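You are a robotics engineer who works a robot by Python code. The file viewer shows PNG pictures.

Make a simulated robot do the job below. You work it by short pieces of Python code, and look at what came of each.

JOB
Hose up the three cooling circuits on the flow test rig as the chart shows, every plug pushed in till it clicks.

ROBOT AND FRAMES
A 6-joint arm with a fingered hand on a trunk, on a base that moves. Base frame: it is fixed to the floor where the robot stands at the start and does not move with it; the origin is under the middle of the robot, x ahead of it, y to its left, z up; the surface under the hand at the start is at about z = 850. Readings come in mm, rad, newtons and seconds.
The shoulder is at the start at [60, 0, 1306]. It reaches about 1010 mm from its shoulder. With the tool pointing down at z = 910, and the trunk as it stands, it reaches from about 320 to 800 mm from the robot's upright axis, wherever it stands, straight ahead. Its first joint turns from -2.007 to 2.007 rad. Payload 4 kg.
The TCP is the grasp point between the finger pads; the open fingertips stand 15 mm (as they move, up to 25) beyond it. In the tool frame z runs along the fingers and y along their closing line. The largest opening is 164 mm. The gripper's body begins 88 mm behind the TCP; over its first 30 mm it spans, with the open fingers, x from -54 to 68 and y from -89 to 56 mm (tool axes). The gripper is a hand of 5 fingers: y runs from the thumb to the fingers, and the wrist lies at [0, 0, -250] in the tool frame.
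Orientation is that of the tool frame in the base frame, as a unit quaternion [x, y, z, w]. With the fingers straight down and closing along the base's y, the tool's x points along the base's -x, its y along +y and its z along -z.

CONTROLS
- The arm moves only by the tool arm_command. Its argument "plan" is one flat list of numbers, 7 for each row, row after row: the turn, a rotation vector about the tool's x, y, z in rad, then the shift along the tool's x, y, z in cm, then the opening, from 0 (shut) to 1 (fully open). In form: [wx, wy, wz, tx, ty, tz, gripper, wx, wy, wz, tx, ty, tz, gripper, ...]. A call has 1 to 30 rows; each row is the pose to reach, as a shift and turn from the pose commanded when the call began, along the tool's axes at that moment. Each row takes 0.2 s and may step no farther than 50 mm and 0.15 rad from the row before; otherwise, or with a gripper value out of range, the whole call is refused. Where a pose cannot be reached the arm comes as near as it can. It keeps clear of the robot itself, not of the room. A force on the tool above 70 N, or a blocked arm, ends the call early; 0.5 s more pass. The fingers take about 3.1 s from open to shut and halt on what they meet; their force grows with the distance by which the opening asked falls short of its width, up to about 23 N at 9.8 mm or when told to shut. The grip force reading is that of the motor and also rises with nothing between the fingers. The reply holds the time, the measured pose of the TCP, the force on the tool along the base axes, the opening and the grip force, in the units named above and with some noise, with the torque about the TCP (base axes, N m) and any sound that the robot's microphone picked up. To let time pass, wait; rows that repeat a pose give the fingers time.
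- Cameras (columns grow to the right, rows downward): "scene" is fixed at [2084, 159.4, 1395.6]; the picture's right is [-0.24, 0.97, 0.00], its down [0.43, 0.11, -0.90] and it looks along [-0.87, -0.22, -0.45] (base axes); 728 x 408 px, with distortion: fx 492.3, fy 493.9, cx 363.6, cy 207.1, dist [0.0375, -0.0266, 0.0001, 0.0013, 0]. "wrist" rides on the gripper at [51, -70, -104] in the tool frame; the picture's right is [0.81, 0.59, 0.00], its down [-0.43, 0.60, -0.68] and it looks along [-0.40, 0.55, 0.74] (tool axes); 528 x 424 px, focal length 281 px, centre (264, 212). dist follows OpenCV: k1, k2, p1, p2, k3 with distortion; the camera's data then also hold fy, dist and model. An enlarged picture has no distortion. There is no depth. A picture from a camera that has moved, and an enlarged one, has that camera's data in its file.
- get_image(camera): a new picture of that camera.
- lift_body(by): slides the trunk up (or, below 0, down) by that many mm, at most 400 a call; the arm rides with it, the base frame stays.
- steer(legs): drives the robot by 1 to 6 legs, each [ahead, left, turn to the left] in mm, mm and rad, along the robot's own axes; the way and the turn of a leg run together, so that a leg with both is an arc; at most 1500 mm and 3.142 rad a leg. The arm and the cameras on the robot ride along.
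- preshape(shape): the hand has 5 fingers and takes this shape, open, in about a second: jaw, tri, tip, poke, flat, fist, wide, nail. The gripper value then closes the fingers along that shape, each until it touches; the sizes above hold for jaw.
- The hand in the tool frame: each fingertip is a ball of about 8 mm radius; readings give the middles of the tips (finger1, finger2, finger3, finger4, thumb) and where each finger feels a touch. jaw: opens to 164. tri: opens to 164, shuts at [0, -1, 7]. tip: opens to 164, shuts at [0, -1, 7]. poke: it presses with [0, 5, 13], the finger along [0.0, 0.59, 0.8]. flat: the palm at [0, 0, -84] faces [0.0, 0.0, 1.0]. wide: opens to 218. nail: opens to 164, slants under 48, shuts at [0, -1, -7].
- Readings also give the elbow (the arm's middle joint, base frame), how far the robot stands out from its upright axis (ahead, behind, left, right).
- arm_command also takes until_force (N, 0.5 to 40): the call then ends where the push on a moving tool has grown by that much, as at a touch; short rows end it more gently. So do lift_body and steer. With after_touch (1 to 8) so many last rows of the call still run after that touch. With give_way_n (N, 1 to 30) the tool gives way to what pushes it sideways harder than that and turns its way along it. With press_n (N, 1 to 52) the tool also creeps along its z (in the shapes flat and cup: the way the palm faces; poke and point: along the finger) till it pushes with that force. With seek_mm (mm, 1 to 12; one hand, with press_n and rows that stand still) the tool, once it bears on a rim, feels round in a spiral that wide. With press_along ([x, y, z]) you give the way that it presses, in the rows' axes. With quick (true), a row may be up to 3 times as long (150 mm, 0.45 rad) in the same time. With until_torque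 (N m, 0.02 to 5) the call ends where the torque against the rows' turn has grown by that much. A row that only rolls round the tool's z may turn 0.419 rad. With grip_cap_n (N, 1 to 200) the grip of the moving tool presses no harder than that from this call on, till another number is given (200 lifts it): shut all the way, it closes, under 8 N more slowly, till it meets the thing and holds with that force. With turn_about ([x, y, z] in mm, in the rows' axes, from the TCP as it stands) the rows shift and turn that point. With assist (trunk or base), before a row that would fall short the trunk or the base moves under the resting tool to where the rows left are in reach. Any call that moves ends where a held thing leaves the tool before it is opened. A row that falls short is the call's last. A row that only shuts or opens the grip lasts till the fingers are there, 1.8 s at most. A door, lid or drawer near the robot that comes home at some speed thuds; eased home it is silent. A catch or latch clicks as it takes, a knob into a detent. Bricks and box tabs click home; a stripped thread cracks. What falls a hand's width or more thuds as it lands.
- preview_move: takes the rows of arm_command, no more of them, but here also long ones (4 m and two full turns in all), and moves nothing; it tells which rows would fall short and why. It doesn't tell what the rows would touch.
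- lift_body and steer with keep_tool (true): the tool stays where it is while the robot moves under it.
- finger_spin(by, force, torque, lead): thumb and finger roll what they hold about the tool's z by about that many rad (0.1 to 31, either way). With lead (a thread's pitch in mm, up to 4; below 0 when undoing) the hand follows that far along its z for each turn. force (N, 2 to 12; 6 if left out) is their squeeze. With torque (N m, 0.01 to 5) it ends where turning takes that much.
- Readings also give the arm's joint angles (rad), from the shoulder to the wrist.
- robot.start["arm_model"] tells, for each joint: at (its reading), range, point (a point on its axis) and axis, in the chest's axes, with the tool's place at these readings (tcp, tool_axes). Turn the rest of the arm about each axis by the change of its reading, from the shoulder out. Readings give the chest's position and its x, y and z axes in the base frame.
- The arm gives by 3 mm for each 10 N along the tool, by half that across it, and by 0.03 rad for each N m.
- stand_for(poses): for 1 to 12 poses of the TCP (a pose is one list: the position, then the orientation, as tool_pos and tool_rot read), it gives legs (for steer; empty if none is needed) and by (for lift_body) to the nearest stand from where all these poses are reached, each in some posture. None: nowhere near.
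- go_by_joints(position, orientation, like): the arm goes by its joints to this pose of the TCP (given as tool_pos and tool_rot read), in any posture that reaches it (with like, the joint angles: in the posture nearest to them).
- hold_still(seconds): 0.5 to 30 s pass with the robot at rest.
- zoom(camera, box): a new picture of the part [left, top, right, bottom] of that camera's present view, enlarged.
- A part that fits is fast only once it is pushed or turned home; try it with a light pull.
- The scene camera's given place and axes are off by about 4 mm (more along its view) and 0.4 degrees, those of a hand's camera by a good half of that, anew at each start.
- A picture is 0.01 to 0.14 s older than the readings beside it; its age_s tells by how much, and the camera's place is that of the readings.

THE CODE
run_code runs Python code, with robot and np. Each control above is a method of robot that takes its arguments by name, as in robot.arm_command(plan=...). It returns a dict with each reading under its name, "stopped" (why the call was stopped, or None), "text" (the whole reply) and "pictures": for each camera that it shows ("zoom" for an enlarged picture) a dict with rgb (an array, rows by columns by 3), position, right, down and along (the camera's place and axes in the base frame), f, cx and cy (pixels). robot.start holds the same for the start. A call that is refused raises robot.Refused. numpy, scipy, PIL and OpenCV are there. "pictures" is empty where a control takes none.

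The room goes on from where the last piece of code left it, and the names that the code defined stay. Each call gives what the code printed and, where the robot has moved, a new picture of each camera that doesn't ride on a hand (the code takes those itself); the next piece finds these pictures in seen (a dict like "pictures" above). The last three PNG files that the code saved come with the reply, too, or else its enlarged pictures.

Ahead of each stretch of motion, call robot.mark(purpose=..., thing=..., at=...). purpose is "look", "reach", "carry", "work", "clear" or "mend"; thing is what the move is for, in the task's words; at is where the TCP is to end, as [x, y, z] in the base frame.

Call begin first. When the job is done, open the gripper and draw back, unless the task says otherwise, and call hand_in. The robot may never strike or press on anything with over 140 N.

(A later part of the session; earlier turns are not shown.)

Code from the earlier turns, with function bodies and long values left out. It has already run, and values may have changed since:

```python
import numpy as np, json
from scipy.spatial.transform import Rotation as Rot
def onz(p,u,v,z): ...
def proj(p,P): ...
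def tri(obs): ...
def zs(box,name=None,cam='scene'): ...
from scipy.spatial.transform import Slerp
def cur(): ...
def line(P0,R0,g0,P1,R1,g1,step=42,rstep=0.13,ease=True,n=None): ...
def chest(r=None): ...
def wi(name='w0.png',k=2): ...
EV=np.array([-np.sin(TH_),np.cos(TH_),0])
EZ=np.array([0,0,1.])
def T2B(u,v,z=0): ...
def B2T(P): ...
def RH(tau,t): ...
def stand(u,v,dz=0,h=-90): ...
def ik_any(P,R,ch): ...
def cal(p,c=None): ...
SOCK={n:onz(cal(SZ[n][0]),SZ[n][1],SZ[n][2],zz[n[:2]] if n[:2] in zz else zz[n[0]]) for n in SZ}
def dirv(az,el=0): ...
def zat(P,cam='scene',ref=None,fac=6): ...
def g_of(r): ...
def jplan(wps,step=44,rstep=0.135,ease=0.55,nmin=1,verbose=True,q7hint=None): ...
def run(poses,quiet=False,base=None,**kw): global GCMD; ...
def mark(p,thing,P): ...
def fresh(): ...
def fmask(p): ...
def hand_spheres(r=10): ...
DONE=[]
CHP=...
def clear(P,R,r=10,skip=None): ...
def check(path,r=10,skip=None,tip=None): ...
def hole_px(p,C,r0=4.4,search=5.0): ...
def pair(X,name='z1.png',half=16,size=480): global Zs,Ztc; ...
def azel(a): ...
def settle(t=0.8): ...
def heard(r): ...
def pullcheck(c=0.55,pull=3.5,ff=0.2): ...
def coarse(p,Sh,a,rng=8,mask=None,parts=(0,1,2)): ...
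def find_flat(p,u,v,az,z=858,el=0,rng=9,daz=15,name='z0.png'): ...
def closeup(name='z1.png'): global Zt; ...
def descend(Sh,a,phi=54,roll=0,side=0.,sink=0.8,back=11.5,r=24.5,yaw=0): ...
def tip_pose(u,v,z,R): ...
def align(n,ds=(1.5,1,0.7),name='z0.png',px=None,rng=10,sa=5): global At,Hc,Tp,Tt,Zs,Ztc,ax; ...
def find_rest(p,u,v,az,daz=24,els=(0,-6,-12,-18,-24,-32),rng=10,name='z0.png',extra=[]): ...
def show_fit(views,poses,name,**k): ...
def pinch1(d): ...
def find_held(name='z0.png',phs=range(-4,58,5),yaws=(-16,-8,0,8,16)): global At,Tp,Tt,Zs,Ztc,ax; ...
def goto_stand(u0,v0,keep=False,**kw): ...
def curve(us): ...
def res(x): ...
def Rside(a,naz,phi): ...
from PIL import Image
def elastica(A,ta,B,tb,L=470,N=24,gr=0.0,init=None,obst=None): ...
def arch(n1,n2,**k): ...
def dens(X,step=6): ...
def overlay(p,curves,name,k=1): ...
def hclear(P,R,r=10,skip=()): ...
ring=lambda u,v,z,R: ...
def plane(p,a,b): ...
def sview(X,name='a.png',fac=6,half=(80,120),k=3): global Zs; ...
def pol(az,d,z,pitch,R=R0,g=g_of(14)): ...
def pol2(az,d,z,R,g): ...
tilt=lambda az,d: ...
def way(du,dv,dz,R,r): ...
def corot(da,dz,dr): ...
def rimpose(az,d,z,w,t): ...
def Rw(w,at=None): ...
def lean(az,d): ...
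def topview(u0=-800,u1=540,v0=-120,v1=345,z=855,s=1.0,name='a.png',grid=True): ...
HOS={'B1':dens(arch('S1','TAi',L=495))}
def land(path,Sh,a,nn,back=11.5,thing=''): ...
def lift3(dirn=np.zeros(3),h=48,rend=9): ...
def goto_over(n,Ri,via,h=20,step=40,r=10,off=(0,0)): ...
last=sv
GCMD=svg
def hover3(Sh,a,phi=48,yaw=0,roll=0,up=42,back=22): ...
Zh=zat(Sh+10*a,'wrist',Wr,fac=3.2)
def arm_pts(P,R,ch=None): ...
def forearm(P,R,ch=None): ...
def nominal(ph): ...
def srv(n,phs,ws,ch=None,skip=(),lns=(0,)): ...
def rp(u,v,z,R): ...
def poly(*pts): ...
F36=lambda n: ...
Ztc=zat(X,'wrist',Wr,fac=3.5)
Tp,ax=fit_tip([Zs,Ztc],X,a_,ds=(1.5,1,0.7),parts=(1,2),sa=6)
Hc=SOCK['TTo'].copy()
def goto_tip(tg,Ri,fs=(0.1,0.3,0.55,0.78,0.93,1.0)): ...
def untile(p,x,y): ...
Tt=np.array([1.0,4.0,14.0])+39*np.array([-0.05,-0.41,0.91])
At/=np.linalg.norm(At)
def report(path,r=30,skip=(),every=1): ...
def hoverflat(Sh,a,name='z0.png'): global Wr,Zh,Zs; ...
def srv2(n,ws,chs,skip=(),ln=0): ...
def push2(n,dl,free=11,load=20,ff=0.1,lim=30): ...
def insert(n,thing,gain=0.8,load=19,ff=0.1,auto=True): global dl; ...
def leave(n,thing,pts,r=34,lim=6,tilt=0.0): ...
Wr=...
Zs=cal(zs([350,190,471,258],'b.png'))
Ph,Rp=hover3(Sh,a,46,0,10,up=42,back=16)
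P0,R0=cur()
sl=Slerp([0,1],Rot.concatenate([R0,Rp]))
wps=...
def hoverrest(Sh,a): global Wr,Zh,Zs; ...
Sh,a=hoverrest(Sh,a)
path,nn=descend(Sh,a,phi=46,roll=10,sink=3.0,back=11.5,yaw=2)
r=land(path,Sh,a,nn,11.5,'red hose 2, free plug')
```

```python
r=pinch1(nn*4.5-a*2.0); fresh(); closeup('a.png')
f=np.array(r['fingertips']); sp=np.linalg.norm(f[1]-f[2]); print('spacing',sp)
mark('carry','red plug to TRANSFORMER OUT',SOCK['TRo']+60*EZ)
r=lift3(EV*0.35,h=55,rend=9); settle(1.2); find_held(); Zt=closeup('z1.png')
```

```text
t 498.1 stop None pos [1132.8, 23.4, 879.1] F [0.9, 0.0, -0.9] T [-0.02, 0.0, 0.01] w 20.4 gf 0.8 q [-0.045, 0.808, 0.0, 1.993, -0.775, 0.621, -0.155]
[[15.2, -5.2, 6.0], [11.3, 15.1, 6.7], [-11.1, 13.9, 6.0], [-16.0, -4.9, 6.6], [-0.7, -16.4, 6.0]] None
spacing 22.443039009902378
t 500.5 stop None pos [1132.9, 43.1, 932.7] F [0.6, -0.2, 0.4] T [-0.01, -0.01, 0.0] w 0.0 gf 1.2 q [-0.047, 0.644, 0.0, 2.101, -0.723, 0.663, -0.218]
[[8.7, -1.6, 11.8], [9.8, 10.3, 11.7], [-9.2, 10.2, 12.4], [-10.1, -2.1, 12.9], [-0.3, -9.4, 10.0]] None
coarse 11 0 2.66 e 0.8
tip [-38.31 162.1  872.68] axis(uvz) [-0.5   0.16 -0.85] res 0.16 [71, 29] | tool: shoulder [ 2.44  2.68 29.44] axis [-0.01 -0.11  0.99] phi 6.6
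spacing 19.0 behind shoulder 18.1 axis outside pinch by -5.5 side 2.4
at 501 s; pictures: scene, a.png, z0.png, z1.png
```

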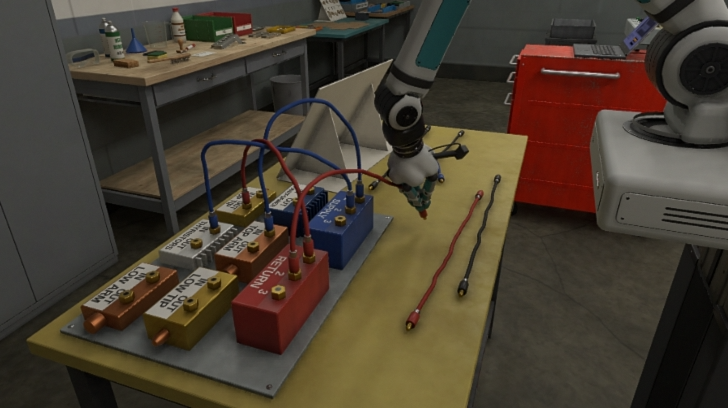

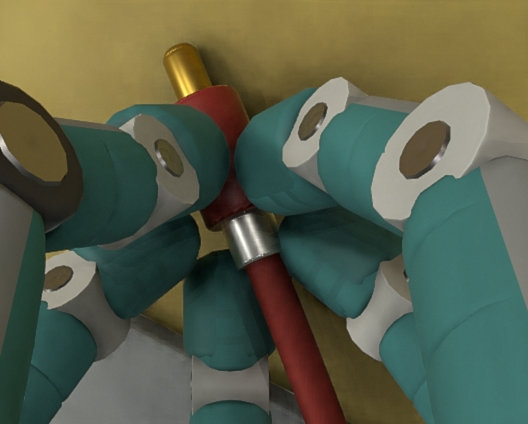

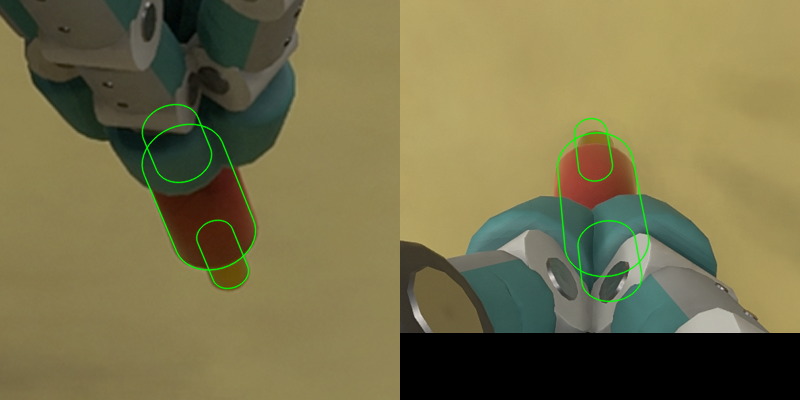

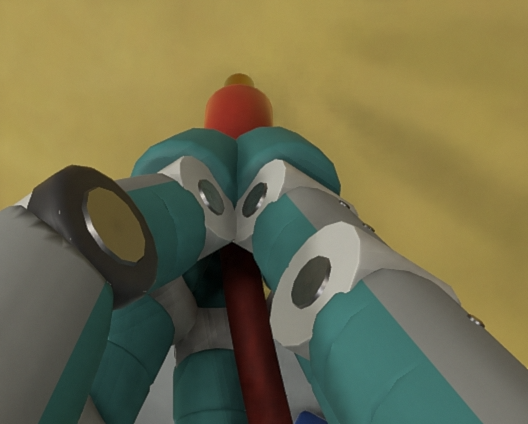

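```python
srv2('TRo',(150,170,185,200,215,230),[chest()],skip=('Rd2',))
Ri=Rw(195); t=B2T(SOCK['TRo'])
wps=[rp(5,175,1060,RH(160,28)),rp(75,130,1200,RH(175,36)),rp(85,10,1262,RH(192,40)),rp(45,-85,1225,RH(197,22)),rp(35,-108,1120,RH(197,0)),tip_pose(t[0]-12,t[1]-5,t[2]+55,Ri)]
path=jplan(wps,step=44); check(path); report(path,skip=('Rd2',))
for P,R,g in path[::2]:
    hc=hclear(P,R,10,('Rd2',)); tp=P+R.apply(Tt)
    print(B2T(P).round(),hc['B1'],'tip',int(np.linalg.norm(HOS['B1']-tp,axis=1).min()),'from R2',int(np.linalg.norm(P-F36('R2'))))
```

```text
TRo w 150 [[0.47, 0.55]] (49, 'TRi*') {'B1': (32, 24), 'Rd1': (43, 153)} {'B1': 44}
TRo w 170 [[0.4, 0.48]] (47, 'TRi*') {'B1': (40, 60), 'Rd1': (38, 156)} {}
TRo w 185 [[0.35, 0.43]] (47, 'TRi*') {'B1': (43, 86), 'Rd1': (35, 152)} {}
TRo w 200 [[0.3, 0.38]] (49, 'TRi*') {'Rd1': (34, 144)} {}
TRo w 215 [[0.26, 0.33]] (49, 'TR') {'Rd1': (33, 132)} {}
TRo w 230 [[0.23, 0.3]] (49, 'TR') {'B1': (43, 139), 'Rd1': (24, 117)} {}
rows 20 joint margins [1.63 0.52 0.42 2.15 0.08 1.05] q end [ 0.06  0.91  0.    1.13  0.11  1.16 -1.95]
min clearance (43, 'S') at row 1 of 20
{'B1': (31, 112), 'B2': (75, 187), 'Rd1': (34, 178)} forearm {'B1': 76, 'B2': 111, 'Rd1': 183, 'chart': 205}
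[-10. 155. 944.] (51, 165) tip 183 from R2 375
[  -0.  165. 1018.] (70, 184) tip 161 from R2 369
[  20.  174. 1099.] (94, 216) tip 168 from R2 370
[  62.  153. 1170.] (112, 236) tip 145 from R2 357
[  82.   98. 1228.] (104, 248) tip 113 from R2 364
[  87.   21. 1264.] (84, 235) tip 82 from R2 381
[  69.  -56. 1257.] (70, 210) tip 82 from R2 399
[  36.  -97. 1203.] (53, 184) tip 107 from R2 401
[  33. -109. 1133.] (35, 154) tip 130 from R2 374
[  54. -106. 1061.] (31, 115) tip 128 from R2 333
at 501 s; pictures: none, as the robot has not moved
```

```python
def runall(path,**kw):
    r=run(path,**kw); H=heard(r)
    while r['stopped'] and 'left the tool' in r['stopped'] and last['gripper_force']>1 and not H:
        P=cur()[0]; i=int(np.argmin([np.linalg.norm(p[0]-P) for p in path])); path=path[i+1:]
        if not path: break
        P0,R0=cur(); pre=line(P0,R0,GCMD,*path[0],ease=False); r=run(pre+path[1:],**kw); H=heard(r)
    return r
r=run(path); print(heard(r),r['fingertips']); settle(0.8); fresh()
Wr=cal(wi('a.png')); Zs=cal(zs([150,60,430,290],'b.png'))
```

```text
t 505.7 stop None pos [1174.4, -217.7, 1049.6] F [-0.3, -0.8, -1.0] T [-0.03, 0.04, 0.0] w 0.0 gf 8.3 q [0.061, 0.888, 0.0, 1.161, 0.108, 1.143, -1.939]
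[] [[8.6, -0.4, 10.4], [6.6, 6.7, 11.6], [-10.2, 6.4, 12.2], [-8.0, -3.9, 12.6], [-0.8, -7.1, 8.8]]
at 506 s; pictures: scene, a.png, b.png
```

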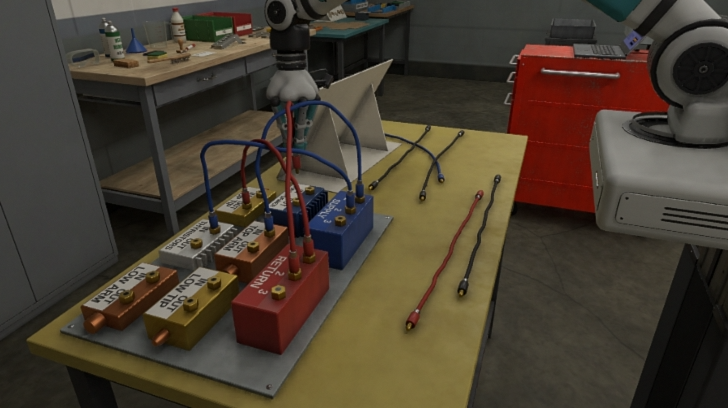

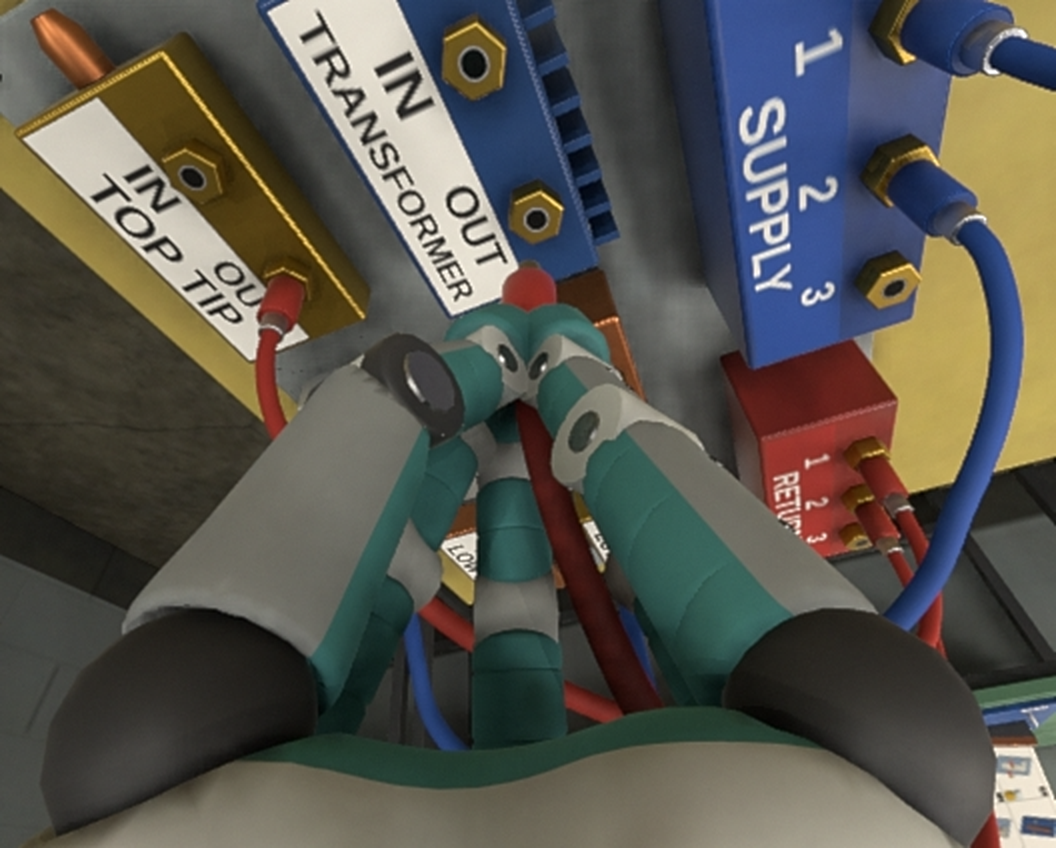

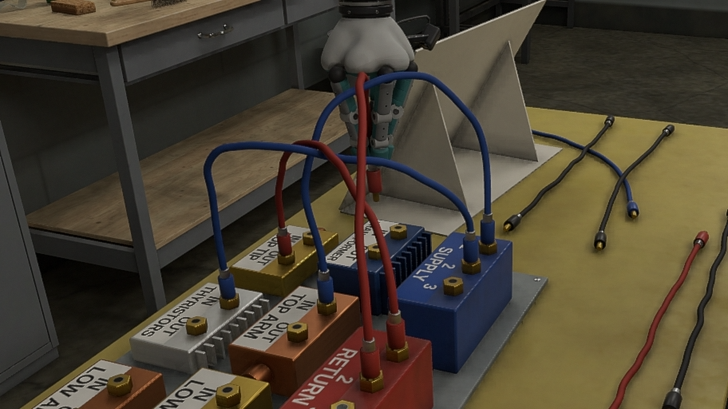

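```python
pa=goto_tip(SOCK['TRo']+16*EZ,Ri,fs=(0.15,0.45,0.75,0.94,1.0)); r=run(pa); print(r['fingertips'],r['force']); settle(0.9); d=align('TRo'); print(azel(ax))
```

```text
t 507.1 stop None pos [1188.7, -218.8, 1010.8] F [0.6, 0.3, -0.3] T [0.0, 0.03, 0.0] w 0.0 gf 8.0 q [0.042, 0.934, 0.0, 1.182, 0.124, 1.073, -1.944]
[[8.6, -0.4, 10.4], [6.6, 6.7, 11.6], [-10.2, 6.4, 12.2], [-8.0, -3.9, 12.6], [-0.8, -7.1, 8.8]] [0.6, 0.3, -0.3]
coarse 3.62 (0, 0) 0.26
tip [ 76.14 -99.06 943.93] axis(uvz) [ 0.    0.01 -1.  ] res 0.17 [111, 48] | tool: shoulder [ 0.76  3.85 28.56] axis [ 0.   -0.11  0.99] phi 6.2
spacing 16.8 behind shoulder 16.9 axis outside pinch by -0.9 side 2.5
hole [ 74.45 -96.85 927.8 ] vs map [ 1.46 -0.14  0.3 ] e 0.29 r,score [(4.17, 0.33), (5.27, 0.44)] | hole-tip [ -1.69   2.21 -16.13] tilt 0.8
(np.float64(70.61925337937252), np.float64(-89.18130709111422))
at 507 s; pictures: scene, z0.png
```

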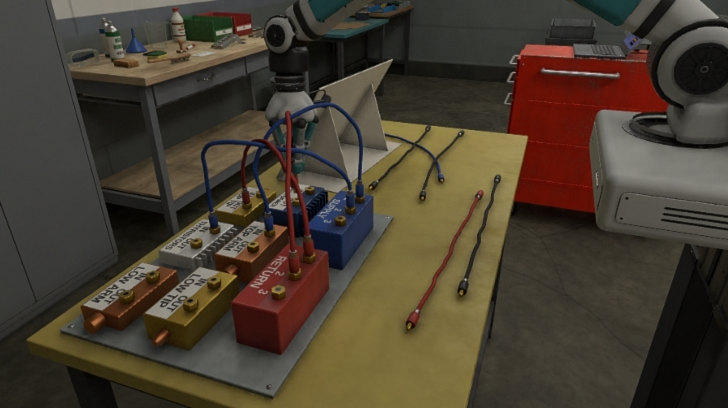

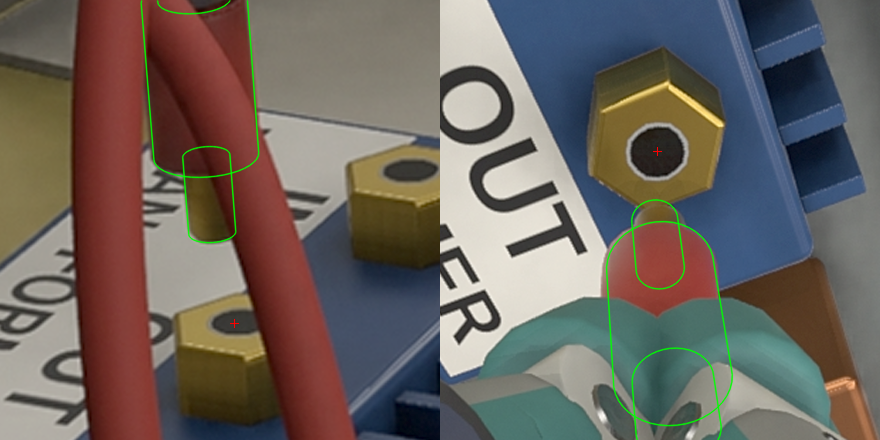

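```python
def rehole(n):
    global Hc
    h=hole_px(Ztc,SOCK[n]); Hc,e=tri([(Zs,*proj(Zs,SOCK[n])),(Ztc,*h[0])]); print('hole',B2T(Hc),round(e[0],2),'hole-tip',B2T(Hc)-B2T(Tp))
rehole('TRo'); r=insert('TRo','red plug into TRANSFORMER OUT',auto=False)
```

```text
hole [ 74.05 -96.35 928.1 ] 0.2 hole-tip [ -2.1    2.71 -15.83]
t 507.9 stop None pos [1186.0, -213.2, 998.2] F [0.5, -0.4, 0.1] T [-0.03, 0.02, 0.02] w 0.0 gf 8.5 q [0.047, 0.935, 0.0, 1.215, 0.131, 1.031, -1.958]
tip [ 72.45 -96.14 930.6 ] axis(uvz) [-0.08 -0.02 -1.  ] res 0.15 [99, 32] | tool: shoulder [ 1.61  4.25 29.28] axis [ 0.   -0.2   0.98] phi 11.5
hole-tip [ 1.6  -0.21 -2.5 ]
at 508 s; pictures: scene, b.png, z0.png
```

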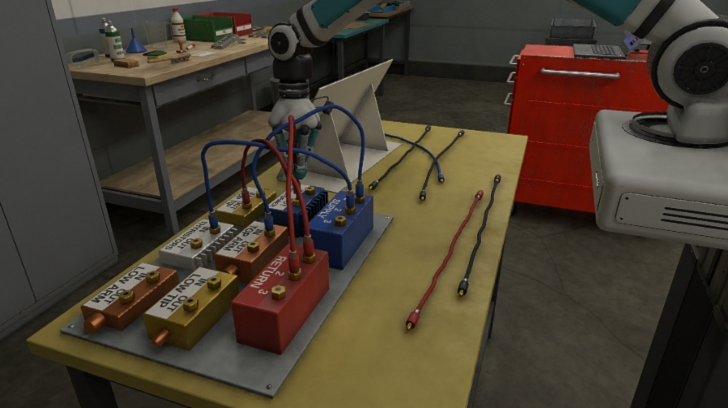

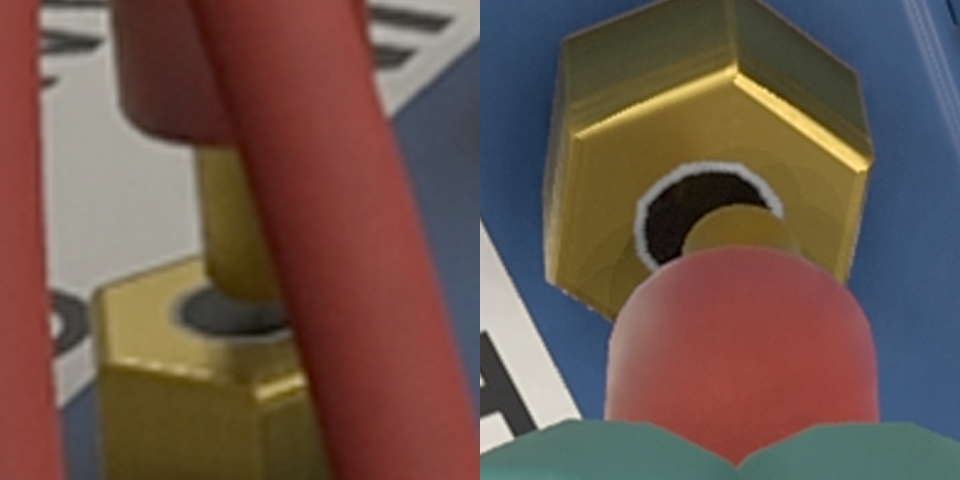

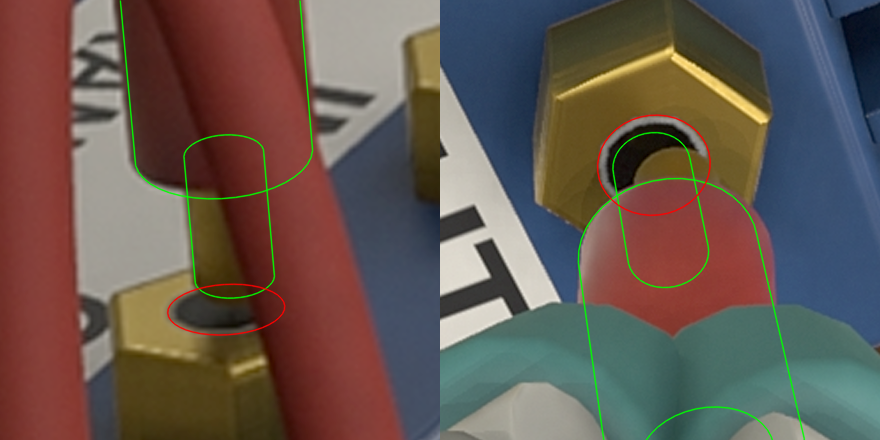

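```python
def manual(ps,pw,hs,hw):
    """tile pixels (of z0.png from fine) of the tip and of the hole, in the fixed and the hand camera"""
    obs=[]
    for p,t_,h_ in ((Zs,ps,hs),(Ztc,pw,hw)):
        M=Hc+9*EZ; sc=p['f']/((M-p['position'])@p['along']); k=440/(40*sc); c=proj(p,Hc)+(np.array(t_)-np.array(h_))/k; obs.append((p,*c))
    X,e=tri(obs); print('hole-tip',B2T(Hc)-B2T(X),e); return Hc-X
dl=manual((236,286),(672,181),(226,309),(654,165))
```

```text
hole-tip [-0.52 -1.43 -2.82] [0.03457483337698185, 0.034574833377117614]
at 508 s; pictures: none, as the robot has not moved
```

```python
mark('work','red plug into TRANSFORMER OUT',cur()[0]-20*EZ)
r=push2('TRo',np.r_[dl[:2],0],free=12,load=21,ff=0.1)
```

```text
t 511.1 stop None pos [1185.2, -214.8, 976.6] F [1.9, 1.3, 22.8] T [0.0, -0.18, 0.0] w 0.0 gf 8.3 q [0.049, 0.977, 0.0, 1.203, 0.14, 0.997, -1.967]
HEARD ['heard: snap'] moved [ -2.03   0.95 -21.44] [[7.1, -1.0, 11.3], [5.9, 6.8, 11.6], [-10.2, 6.4, 12.2], [-8.0, -3.9, 12.6], [-0.8, -7.1, 8.8]]
at 511 s; pictures: scene, z1.png
```

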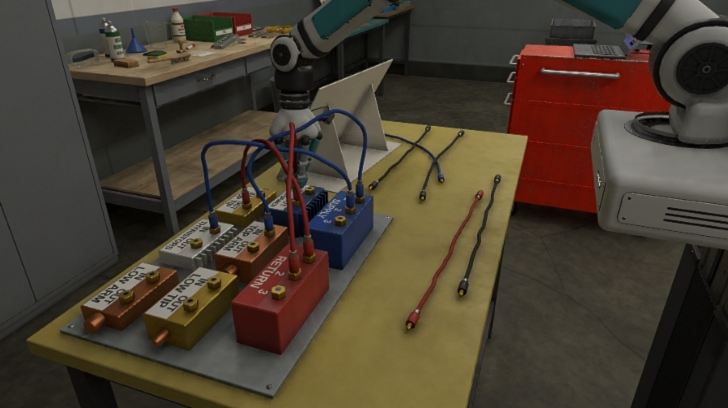

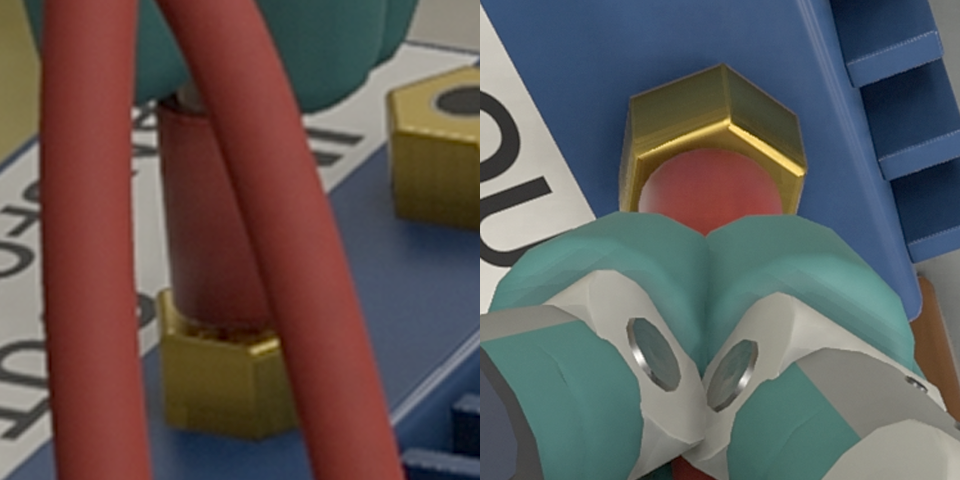

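```python
r=pullcheck(c=0.55,pull=4.5,ff=0.1); pair(Hc+8*EZ,half=28)
if not heard(r):
    DONE.append('TRo'); r=leave('TRo','red hose at TRANSFORMER OUT',[(0,35,4),(-15,25,10)],r=33)
    Wr=cal(wi('a.png')); Zs=cal(zs([170,80,430,290],'b.png'))
```

```text
t 512.2 stop None pos [1187.5, -214.5, 982.2] F [0.3, 0.5, 4.5] T [-0.02, -0.06, 0.02] w 0.0 gf 7.9 q [0.047, 0.963, 0.0, 1.208, 0.134, 1.009, -1.962]
moved [2.3 0.3 5.6] []
min clearance (35, 'TRi*') at row 1 of 13
w 195 [0.4, 0.38, 0.36, 0.34]
t 516.6 stop None pos [1127.9, -218.1, 990.7] F [-0.4, 0.6, 0.5] T [0.01, -0.04, 0.0] w 48.9 gf 0.1 q [0.131, 0.993, 0.0, 1.127, 0.124, 1.07, -2.033]
[]
at 517 s; pictures: scene, z1.png, a.png, b.png
```

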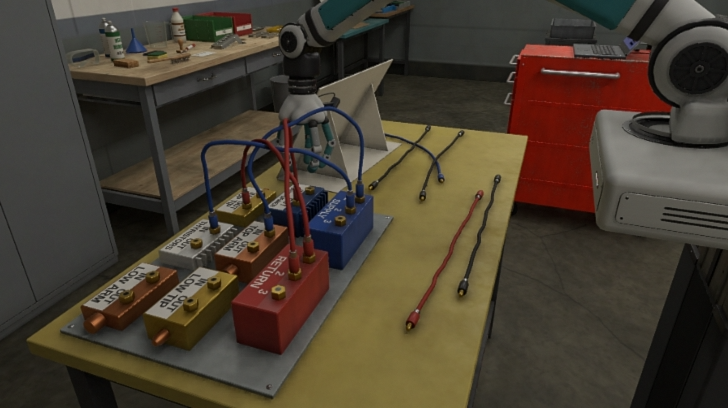

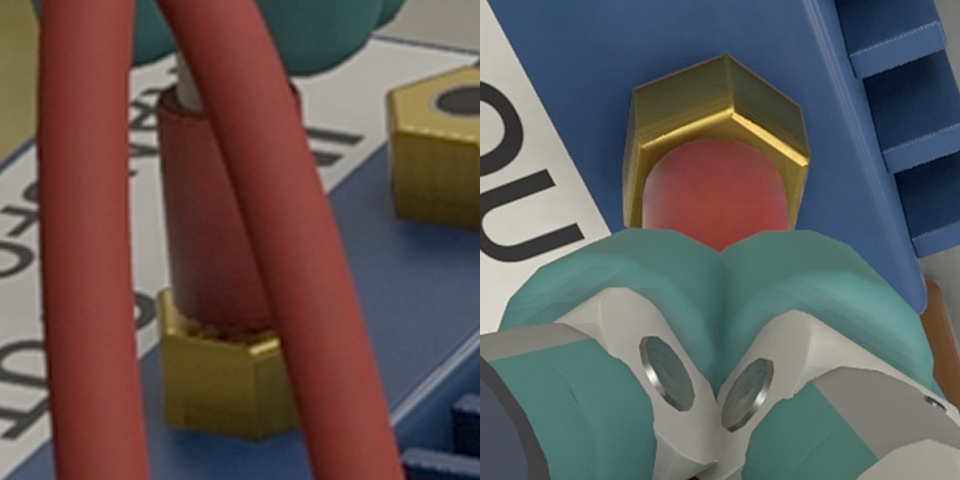

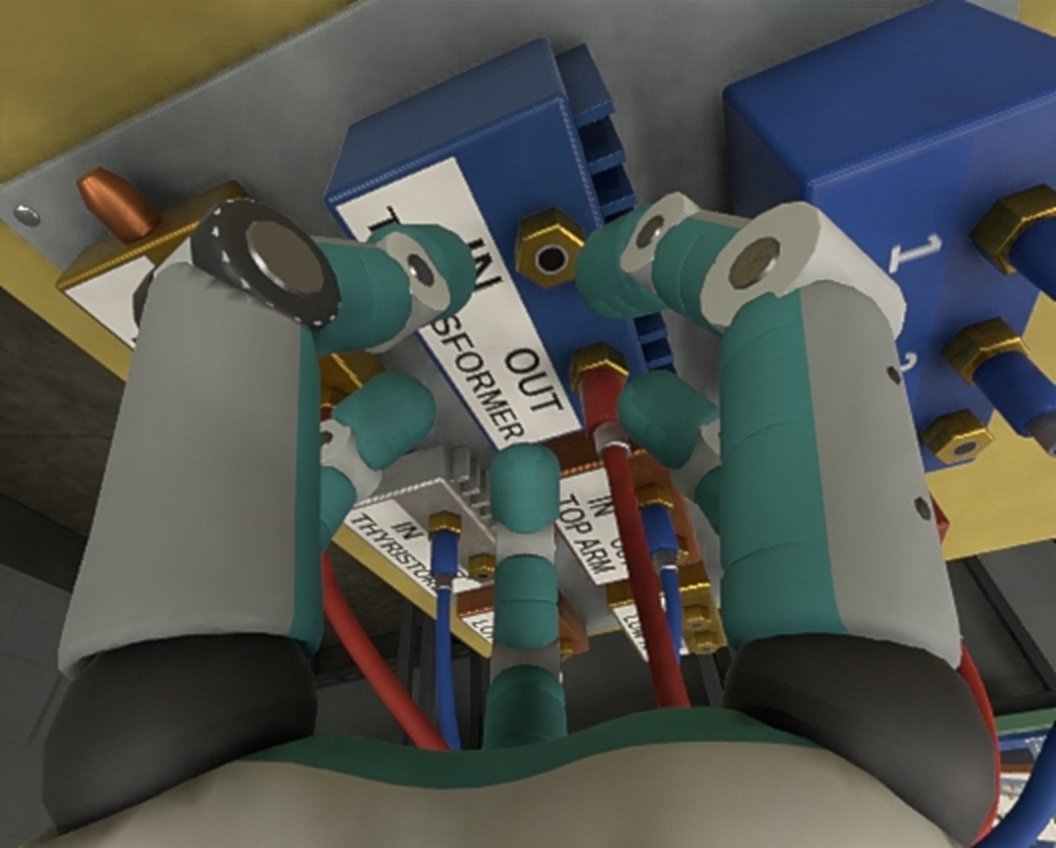

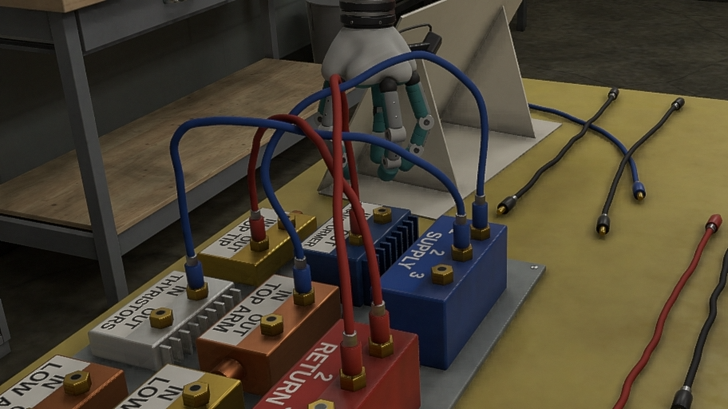

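```python
HOS['Rd2']=poly(F36('TRo'),(80,-95,1020),(105,-85,1085),(150,-62,1125),(205,-35,1125),(270,0,1090),(325,28,1035),F36('R2'))
HOS['B1']=poly(F36('TAi'),(185,-108,1000),(172,-120,1045),(160,-100,1090),(148,-65,1117),(125,-25,1140),(95,0,1135),(65,22,1090),(52,35,1030),F36('S1'))
overlay(Zs,[(HOS['B1'][::3],(0,255,0)),(HOS['B2'][::3],(255,255,0)),(HOS['Rd1'][::3],(255,255,255)),(HOS['Rd2'][::3],(0,255,255))],'b.png',2)
Zs=zat(T2B(-205,-18,858)); x=find_flat(Zs,-212,-17,-3); Sh,a=T2B(x[0],x[1],858),dirv(x[2])
Ph,Rp=hover3(Sh,a,54); P0,R0=cur()
wps=[(T2B(-25,-45,1045),RH(180,-4),g_of(28)),(T2B(-85,80,1065),RH(125,5),g_of(28)),(T2B(-225,55,1005),RH(25,28),g_of(32)),(Ph,Rp,g_of(34))]
path=jplan(wps); check(path); report(path); pa,nn=descend(Sh,a,phi=54); print(clear(*pa[-1][:2],24.5),forearm(*pa[-1][:2]))
S=hand_spheres(24.5); print('chart',(np.linalg.norm((pa[-1][0]+pa[-1][1].apply(S[:,:3]))[:,None]-CHP[None],axis=2)-S[:,3:4]).min())
```

```text
plug shoulder u,v,az,z,el [-210.43  -14.44   -4.63  858.      0.01] res 0.08 [94]
rows 29 joint margins [ 1.28  0.78  0.68  2.35 -0.05  0.98] q end [0.67 1.38 0.   0.72 0.51 1.45 0.8 ]
min clearance (37, 'table') at row 29 of 29
{'B1': (37, 155), 'B2': (100, 219), 'Rd1': (65, 204), 'Rd2': (26, 161)} forearm {'B1': 128, 'B2': 201, 'Rd1': 180, 'Rd2': 150, 'chart': 50}
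(-3, 'table') (0.03, {'B1': 282, 'B2': 346, 'Rd1': 429, 'Rd2': 367, 'chart': 57})
chart 29.299617553543357
at 517 s; pictures: b.png, z0.png
```

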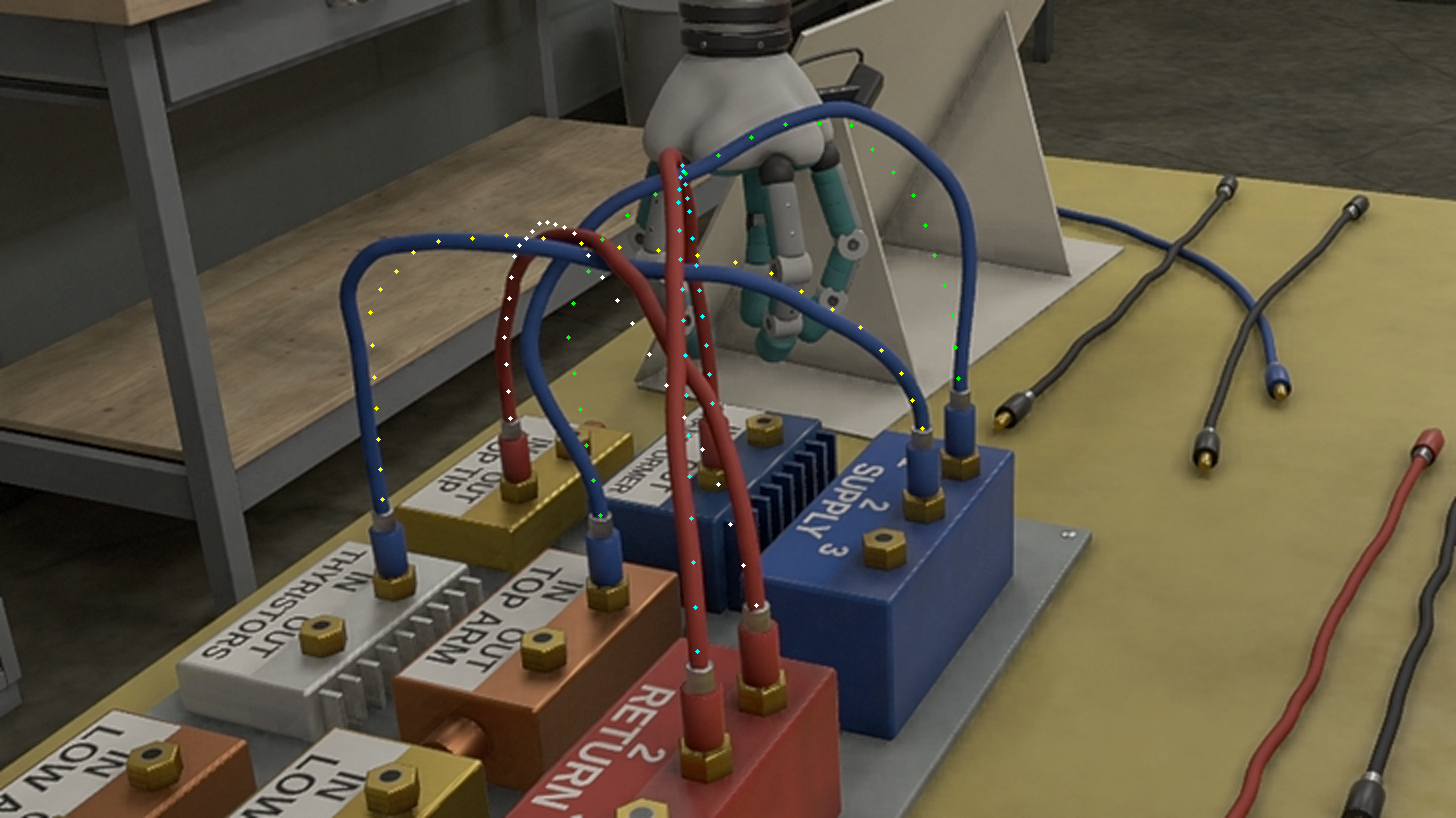

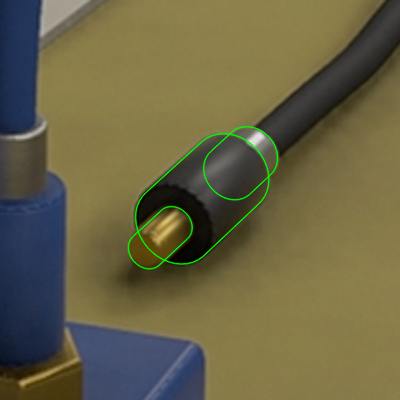

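```python
HOS['B1']=poly(F36('TAi'),(188,-115,1000),(178,-138,1045),(165,-118,1095),(148,-65,1120),(122,-20,1148),(100,10,1148),(70,35,1105),(53,40,1030),F36('S1'))
print([(u0,round(ik_any(*pa[-1][:2],stand(u0,622,-47))[1],2),round(ik_any(Ph,Rp,stand(u0,622,-47))[1],2)) for u0 in (20,-20,-50)])
wps=[(T2B(-28,-45,1045),RH(182,-4),g_of(28)),(T2B(-45,80,1070),RH(150,0),g_of(28)),(T2B(-90,110,1060),RH(100,10),g_of(30))]
path=jplan(wps); check(path); report(path)
mark('reach','black hose, first plug',Ph)
r=run(path); print(heard(r)); r=goto_stand(-35,622)
P0,R0=cur(); path=jplan([(T2B(-240,45,990),RH(22,30),g_of(32)),(Ph,Rp,g_of(34))]); check(path); report(path)
```

```text
[(20, np.float64(0.17), np.float64(0.1)), (-20, np.float64(0.25), np.float64(0.18)), (-50, np.float64(0.3), np.float64(0.24))]
rows 15 joint margins [1.65 0.72 0.65 2.74 0.35 0.98] q end [ 0.3   0.48  0.    1.84 -0.1   0.98 -0.43]
min clearance (38, 'TRo*') at row 1 of 15
{'B1': (40, 162), 'B2': (101, 220), 'Rd1': (65, 205), 'Rd2': (26, 162)} forearm {'B1': 125, 'B2': 202, 'Rd1': 180, 'Rd2': 151, 'chart': 124}
t 519.9 stop None pos [1052.1, 7.2, 1061.1] F [-0.6, 0.1, 0.5] T [-0.02, 0.01, 0.01] w 42.5 gf 0.0 q [0.297, 0.473, 0.0, 1.848, -0.096, 0.979, -0.417]
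[]
t 521.6 stop None pos [940.4, 19.4, 1061.1] F [-0.2, 0.2, -0.7] T [-0.01, -0.02, 0.0] w 42.5 gf 0.0 q [0.295, 0.475, 0.0, 1.847, -0.101, 0.979, -0.414]
leg [  -0.19 -110.64    0.  ] now [ -36.83  621.73 1258.8 ] -90.2 []
rows 16 joint margins [1.42 0.8  0.74 2.26 0.09 2.23] q end [0.54 1.15 0.   1.18 0.6  1.2  0.77]
min clearance (37, 'table') at row 16 of 16
{'B1': (207, 241), 'B2': (269, 312), 'Rd1': (328, 335), 'Rd2': (267, 293)} forearm {'B1': 277, 'B2': 362, 'Rd1': 400, 'Rd2': 345, 'chart': 50}
at 522 s; pictures: scene
```

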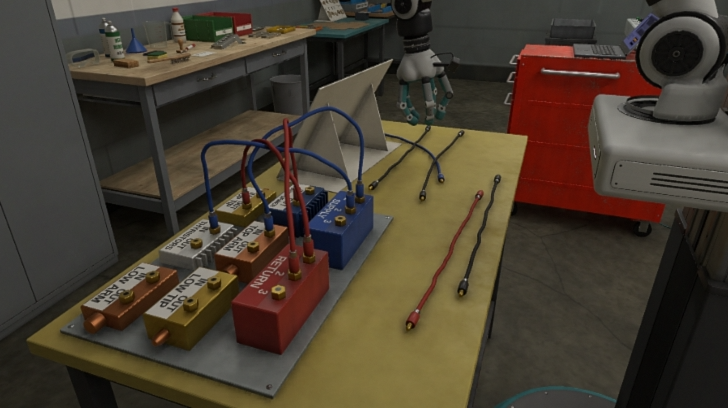

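```python
TV=topview()
p=robot.get_image(camera='scene')
Image.fromarray(p['pictures']['scene']['rgb']).resize((1456,816),Image.LANCZOS).save('b.png')
print(B2T(Sh),azel(a),B2T(Ph),len(path),B2T(cur()[0]))
check(path); report(path)
```

```text
[-210.43  -14.44  858.  ] (np.float64(355.37304110861237), np.float64(0.0)) [-231.18  -12.76  917.37] 16 [-199.98  111.07 1061.1 ]
min clearance (37, 'table') at row 16 of 16
{'B1': (207, 241), 'B2': (269, 312), 'Rd1': (328, 335), 'Rd2': (267, 293)} forearm {'B1': 277, 'B2': 362, 'Rd1': 400, 'Rd2': 345, 'chart': 50}
at 522 s; pictures: a.png, b.png
```

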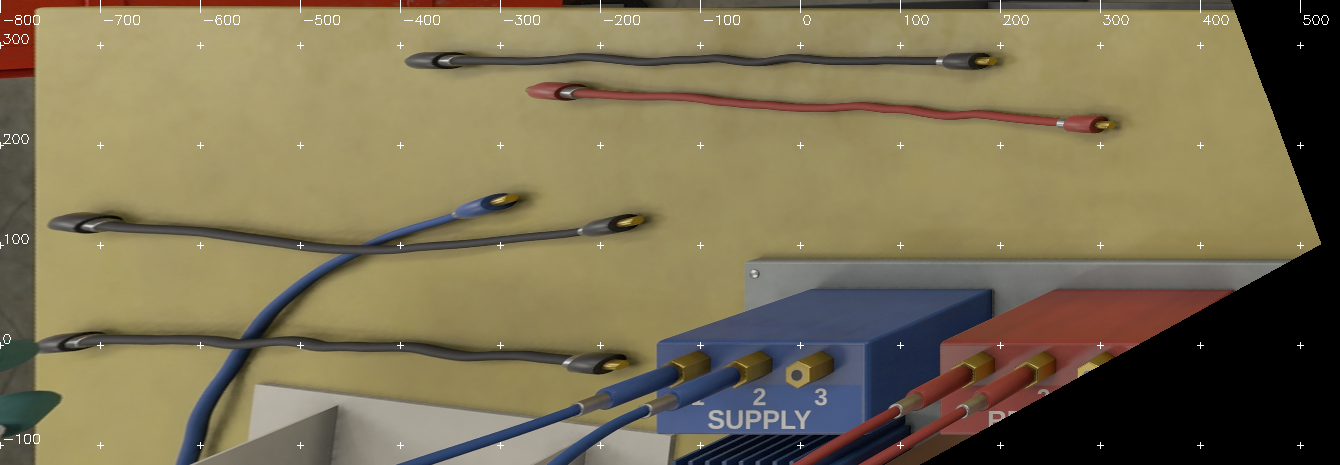

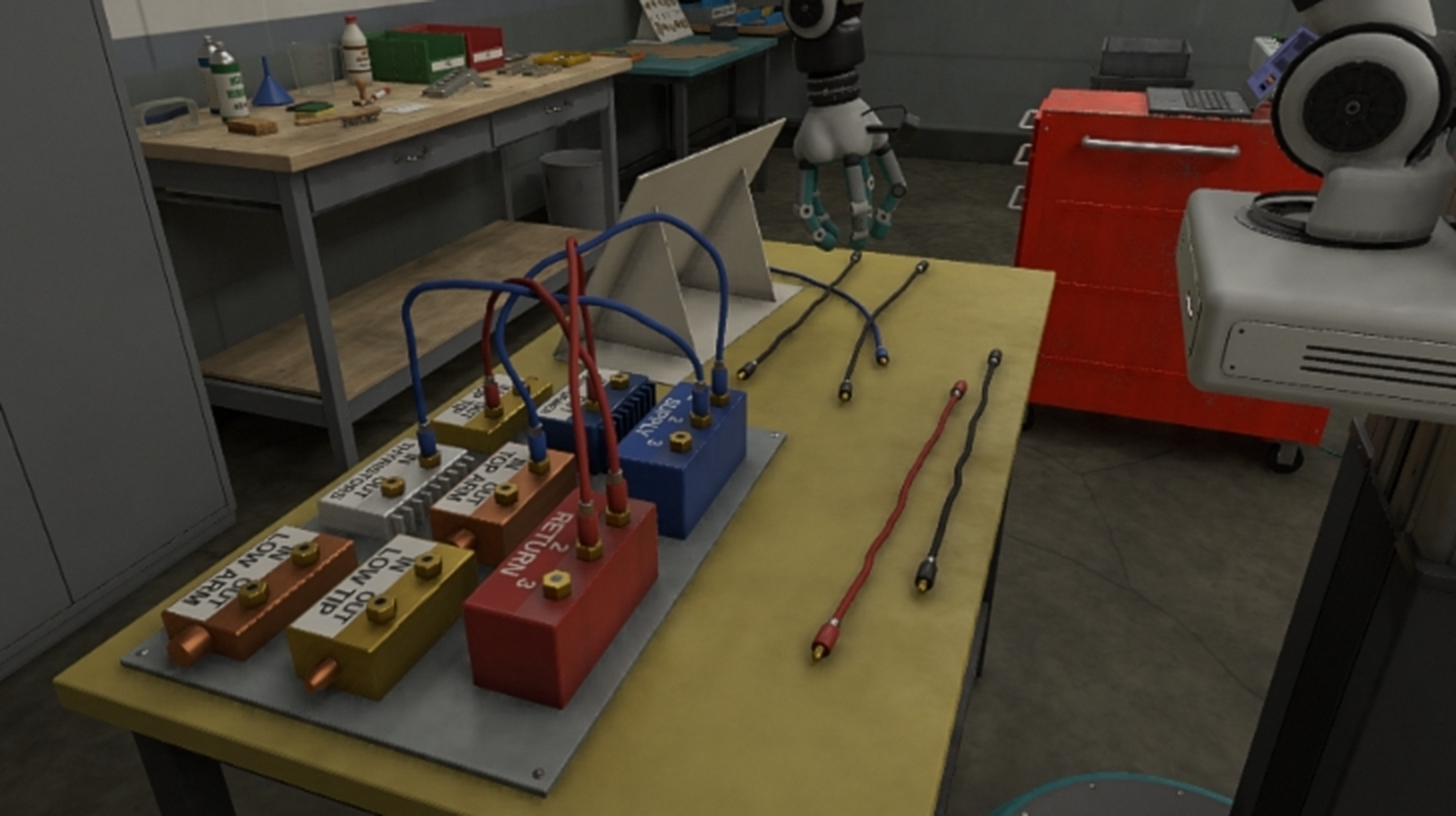

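```python
mark('reach','black hose plug',Ph)
r=run(path); print(heard(r))
Sh,a=hoverflat(Sh,a); print(B2T(Sh),azel(a))
```

```text
t 525.3 stop None pos [897.3, -101.9, 917.5] F [0.5, 0.5, 0.6] T [-0.01, -0.01, 0.0] w 49.6 gf 0.1 q [0.539, 1.14, 0.0, 1.187, 0.606, 1.199, 0.77]
[]
plug shoulder u,v,az,z,el [-211.09  -16.47  354.36  858.     -0.  ] res 0.36 [156]
[-211.09  -16.47  858.  ] (np.float64(354.358502128664), np.float64(0.0))
at 525 s; pictures: scene, a.png, z0.png
```

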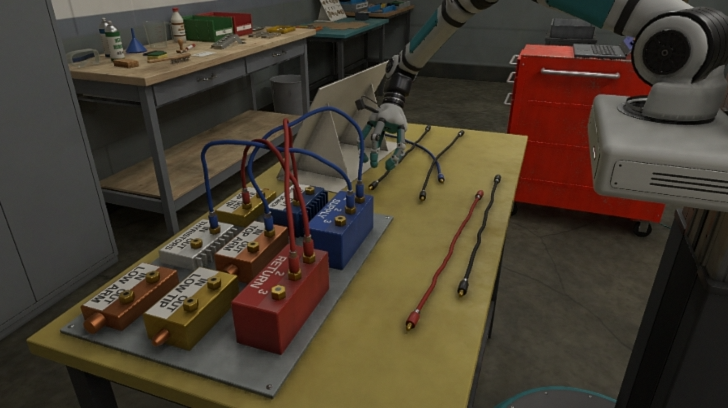

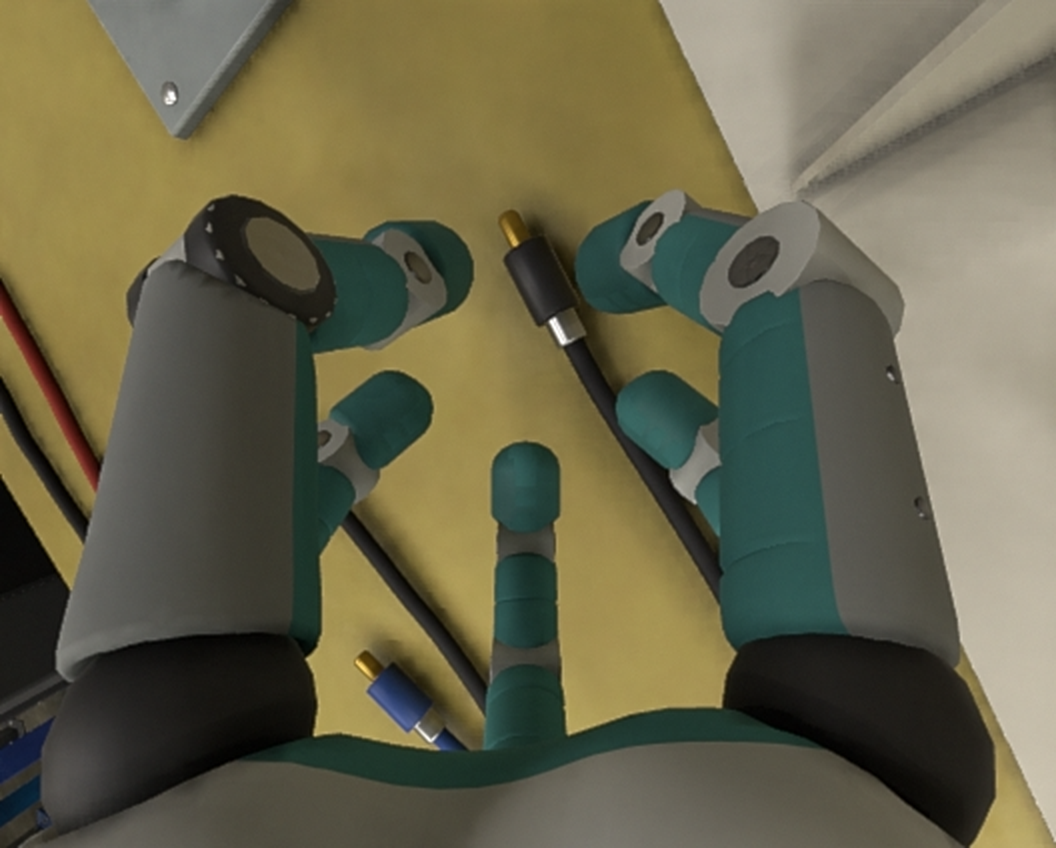

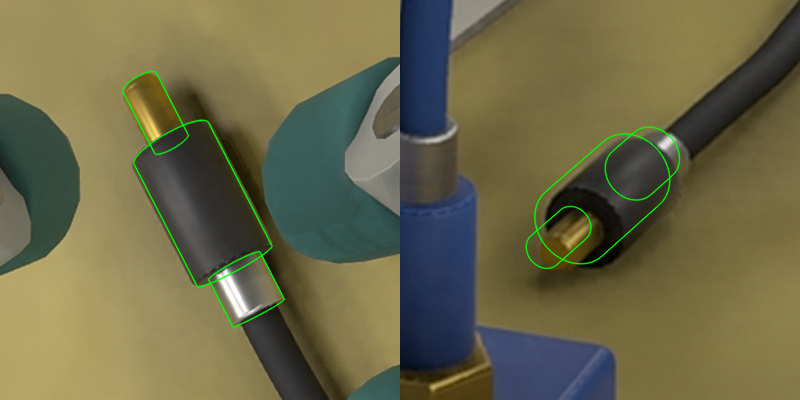

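```python
path,nn=descend(Sh,a,phi=54,sink=0.6,back=13); check(path)
r=land(path,Sh,a,nn,13,'black hose plug')
```

```text
min clearance (-2, 'table') at row 6 of 6
t 527.0 stop None pos [917.3, -107.4, 872.8] F [1.3, -0.1, 2.7] T [0.0, 0.05, -0.02] w 34.1 gf 0.1 q [0.51, 1.211, 0.0, 1.183, 0.641, 1.121, 0.761]
[[21.3, -7.6, 5.8], [12.2, 17.2, 5.3], [-13.1, 17.5, 4.4], [-22.9, -6.9, 6.9], [0.0, -22.9, 6.2]] [None, [12.0, 24.1, 9.8], [-11.8, 23.1, 10.2], None, None] []
tips z 858.3 858.9 ahead 0.1 side -1.3 down -0.6
at 527 s; pictures: scene, z1.png
```

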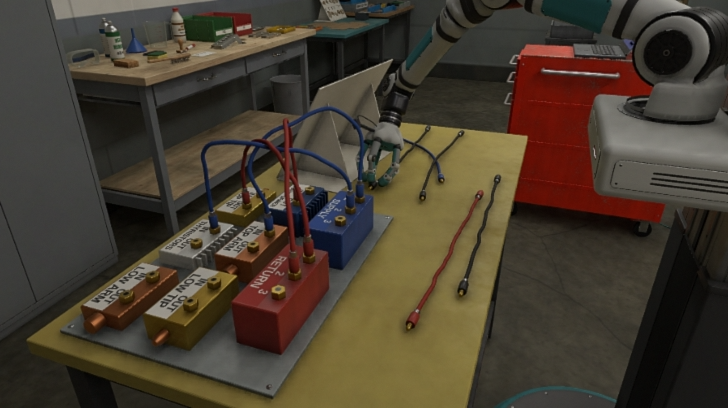

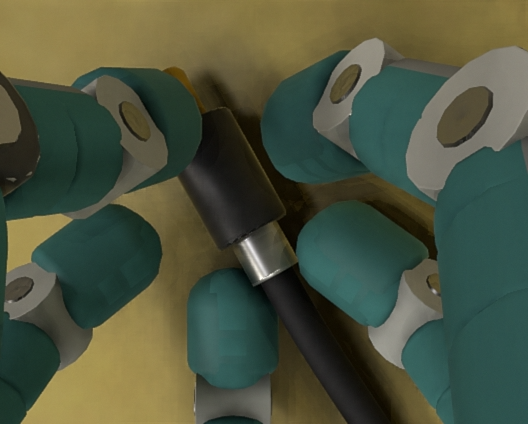

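```python
r=pinch1(nn*2.6-a*2)
mark('carry','black hose plug',cur()[0]+55*EZ)
r=lift3(dirv(20)*0.15,h=55,rend=9); settle(1.2); find_held(); print(Tt,At)
```

```text
t 533.2 stop None pos [915.4, -106.2, 870.2] F [-0.5, -0.8, 3.1] T [0.02, 0.04, 0.06] w 29.6 gf 2.9 q [0.513, 1.218, 0.0, 1.176, 0.637, 1.121, 0.759]
[[18.2, -5.6, 3.5], [11.5, 12.3, 4.0], [-10.3, 12.9, 3.7], [-18.1, -4.8, 4.8], [0.2, -19.8, 4.7]] [None, [11.2, 19.9, 10.2], [-11.5, 19.7, 10.8], None, None]
t 535.4 stop None pos [922.3, -104.5, 923.9] F [-0.4, -0.7, -0.3] T [0.0, 0.0, 0.02] w 9.3 gf 0.1 q [0.504, 1.089, 0.0, 1.274, 0.634, 1.143, 0.785]
[[13.3, -5.0, 7.7], [9.4, 9.8, 8.1], [-11.5, 9.5, 8.3], [-12.7, -4.0, 7.1], [0.2, -13.0, 5.9]] None
coarse 26 0 3.64 e 0.8
tip [-163.71  -17.54  884.26] axis(uvz) [ 0.88 -0.11 -0.46] res 0.17 [110, 45] | tool: shoulder [-1.62  6.86 21.45] axis [ 0.03 -0.45  0.89] phi 26.9
spacing 20.9 behind shoulder 13.1 axis outside pinch by 3.5 side -0.9
[ -0.6  -10.77  56.22] [ 0.03 -0.45  0.89]
at 537 s; pictures: scene, z0.png
```

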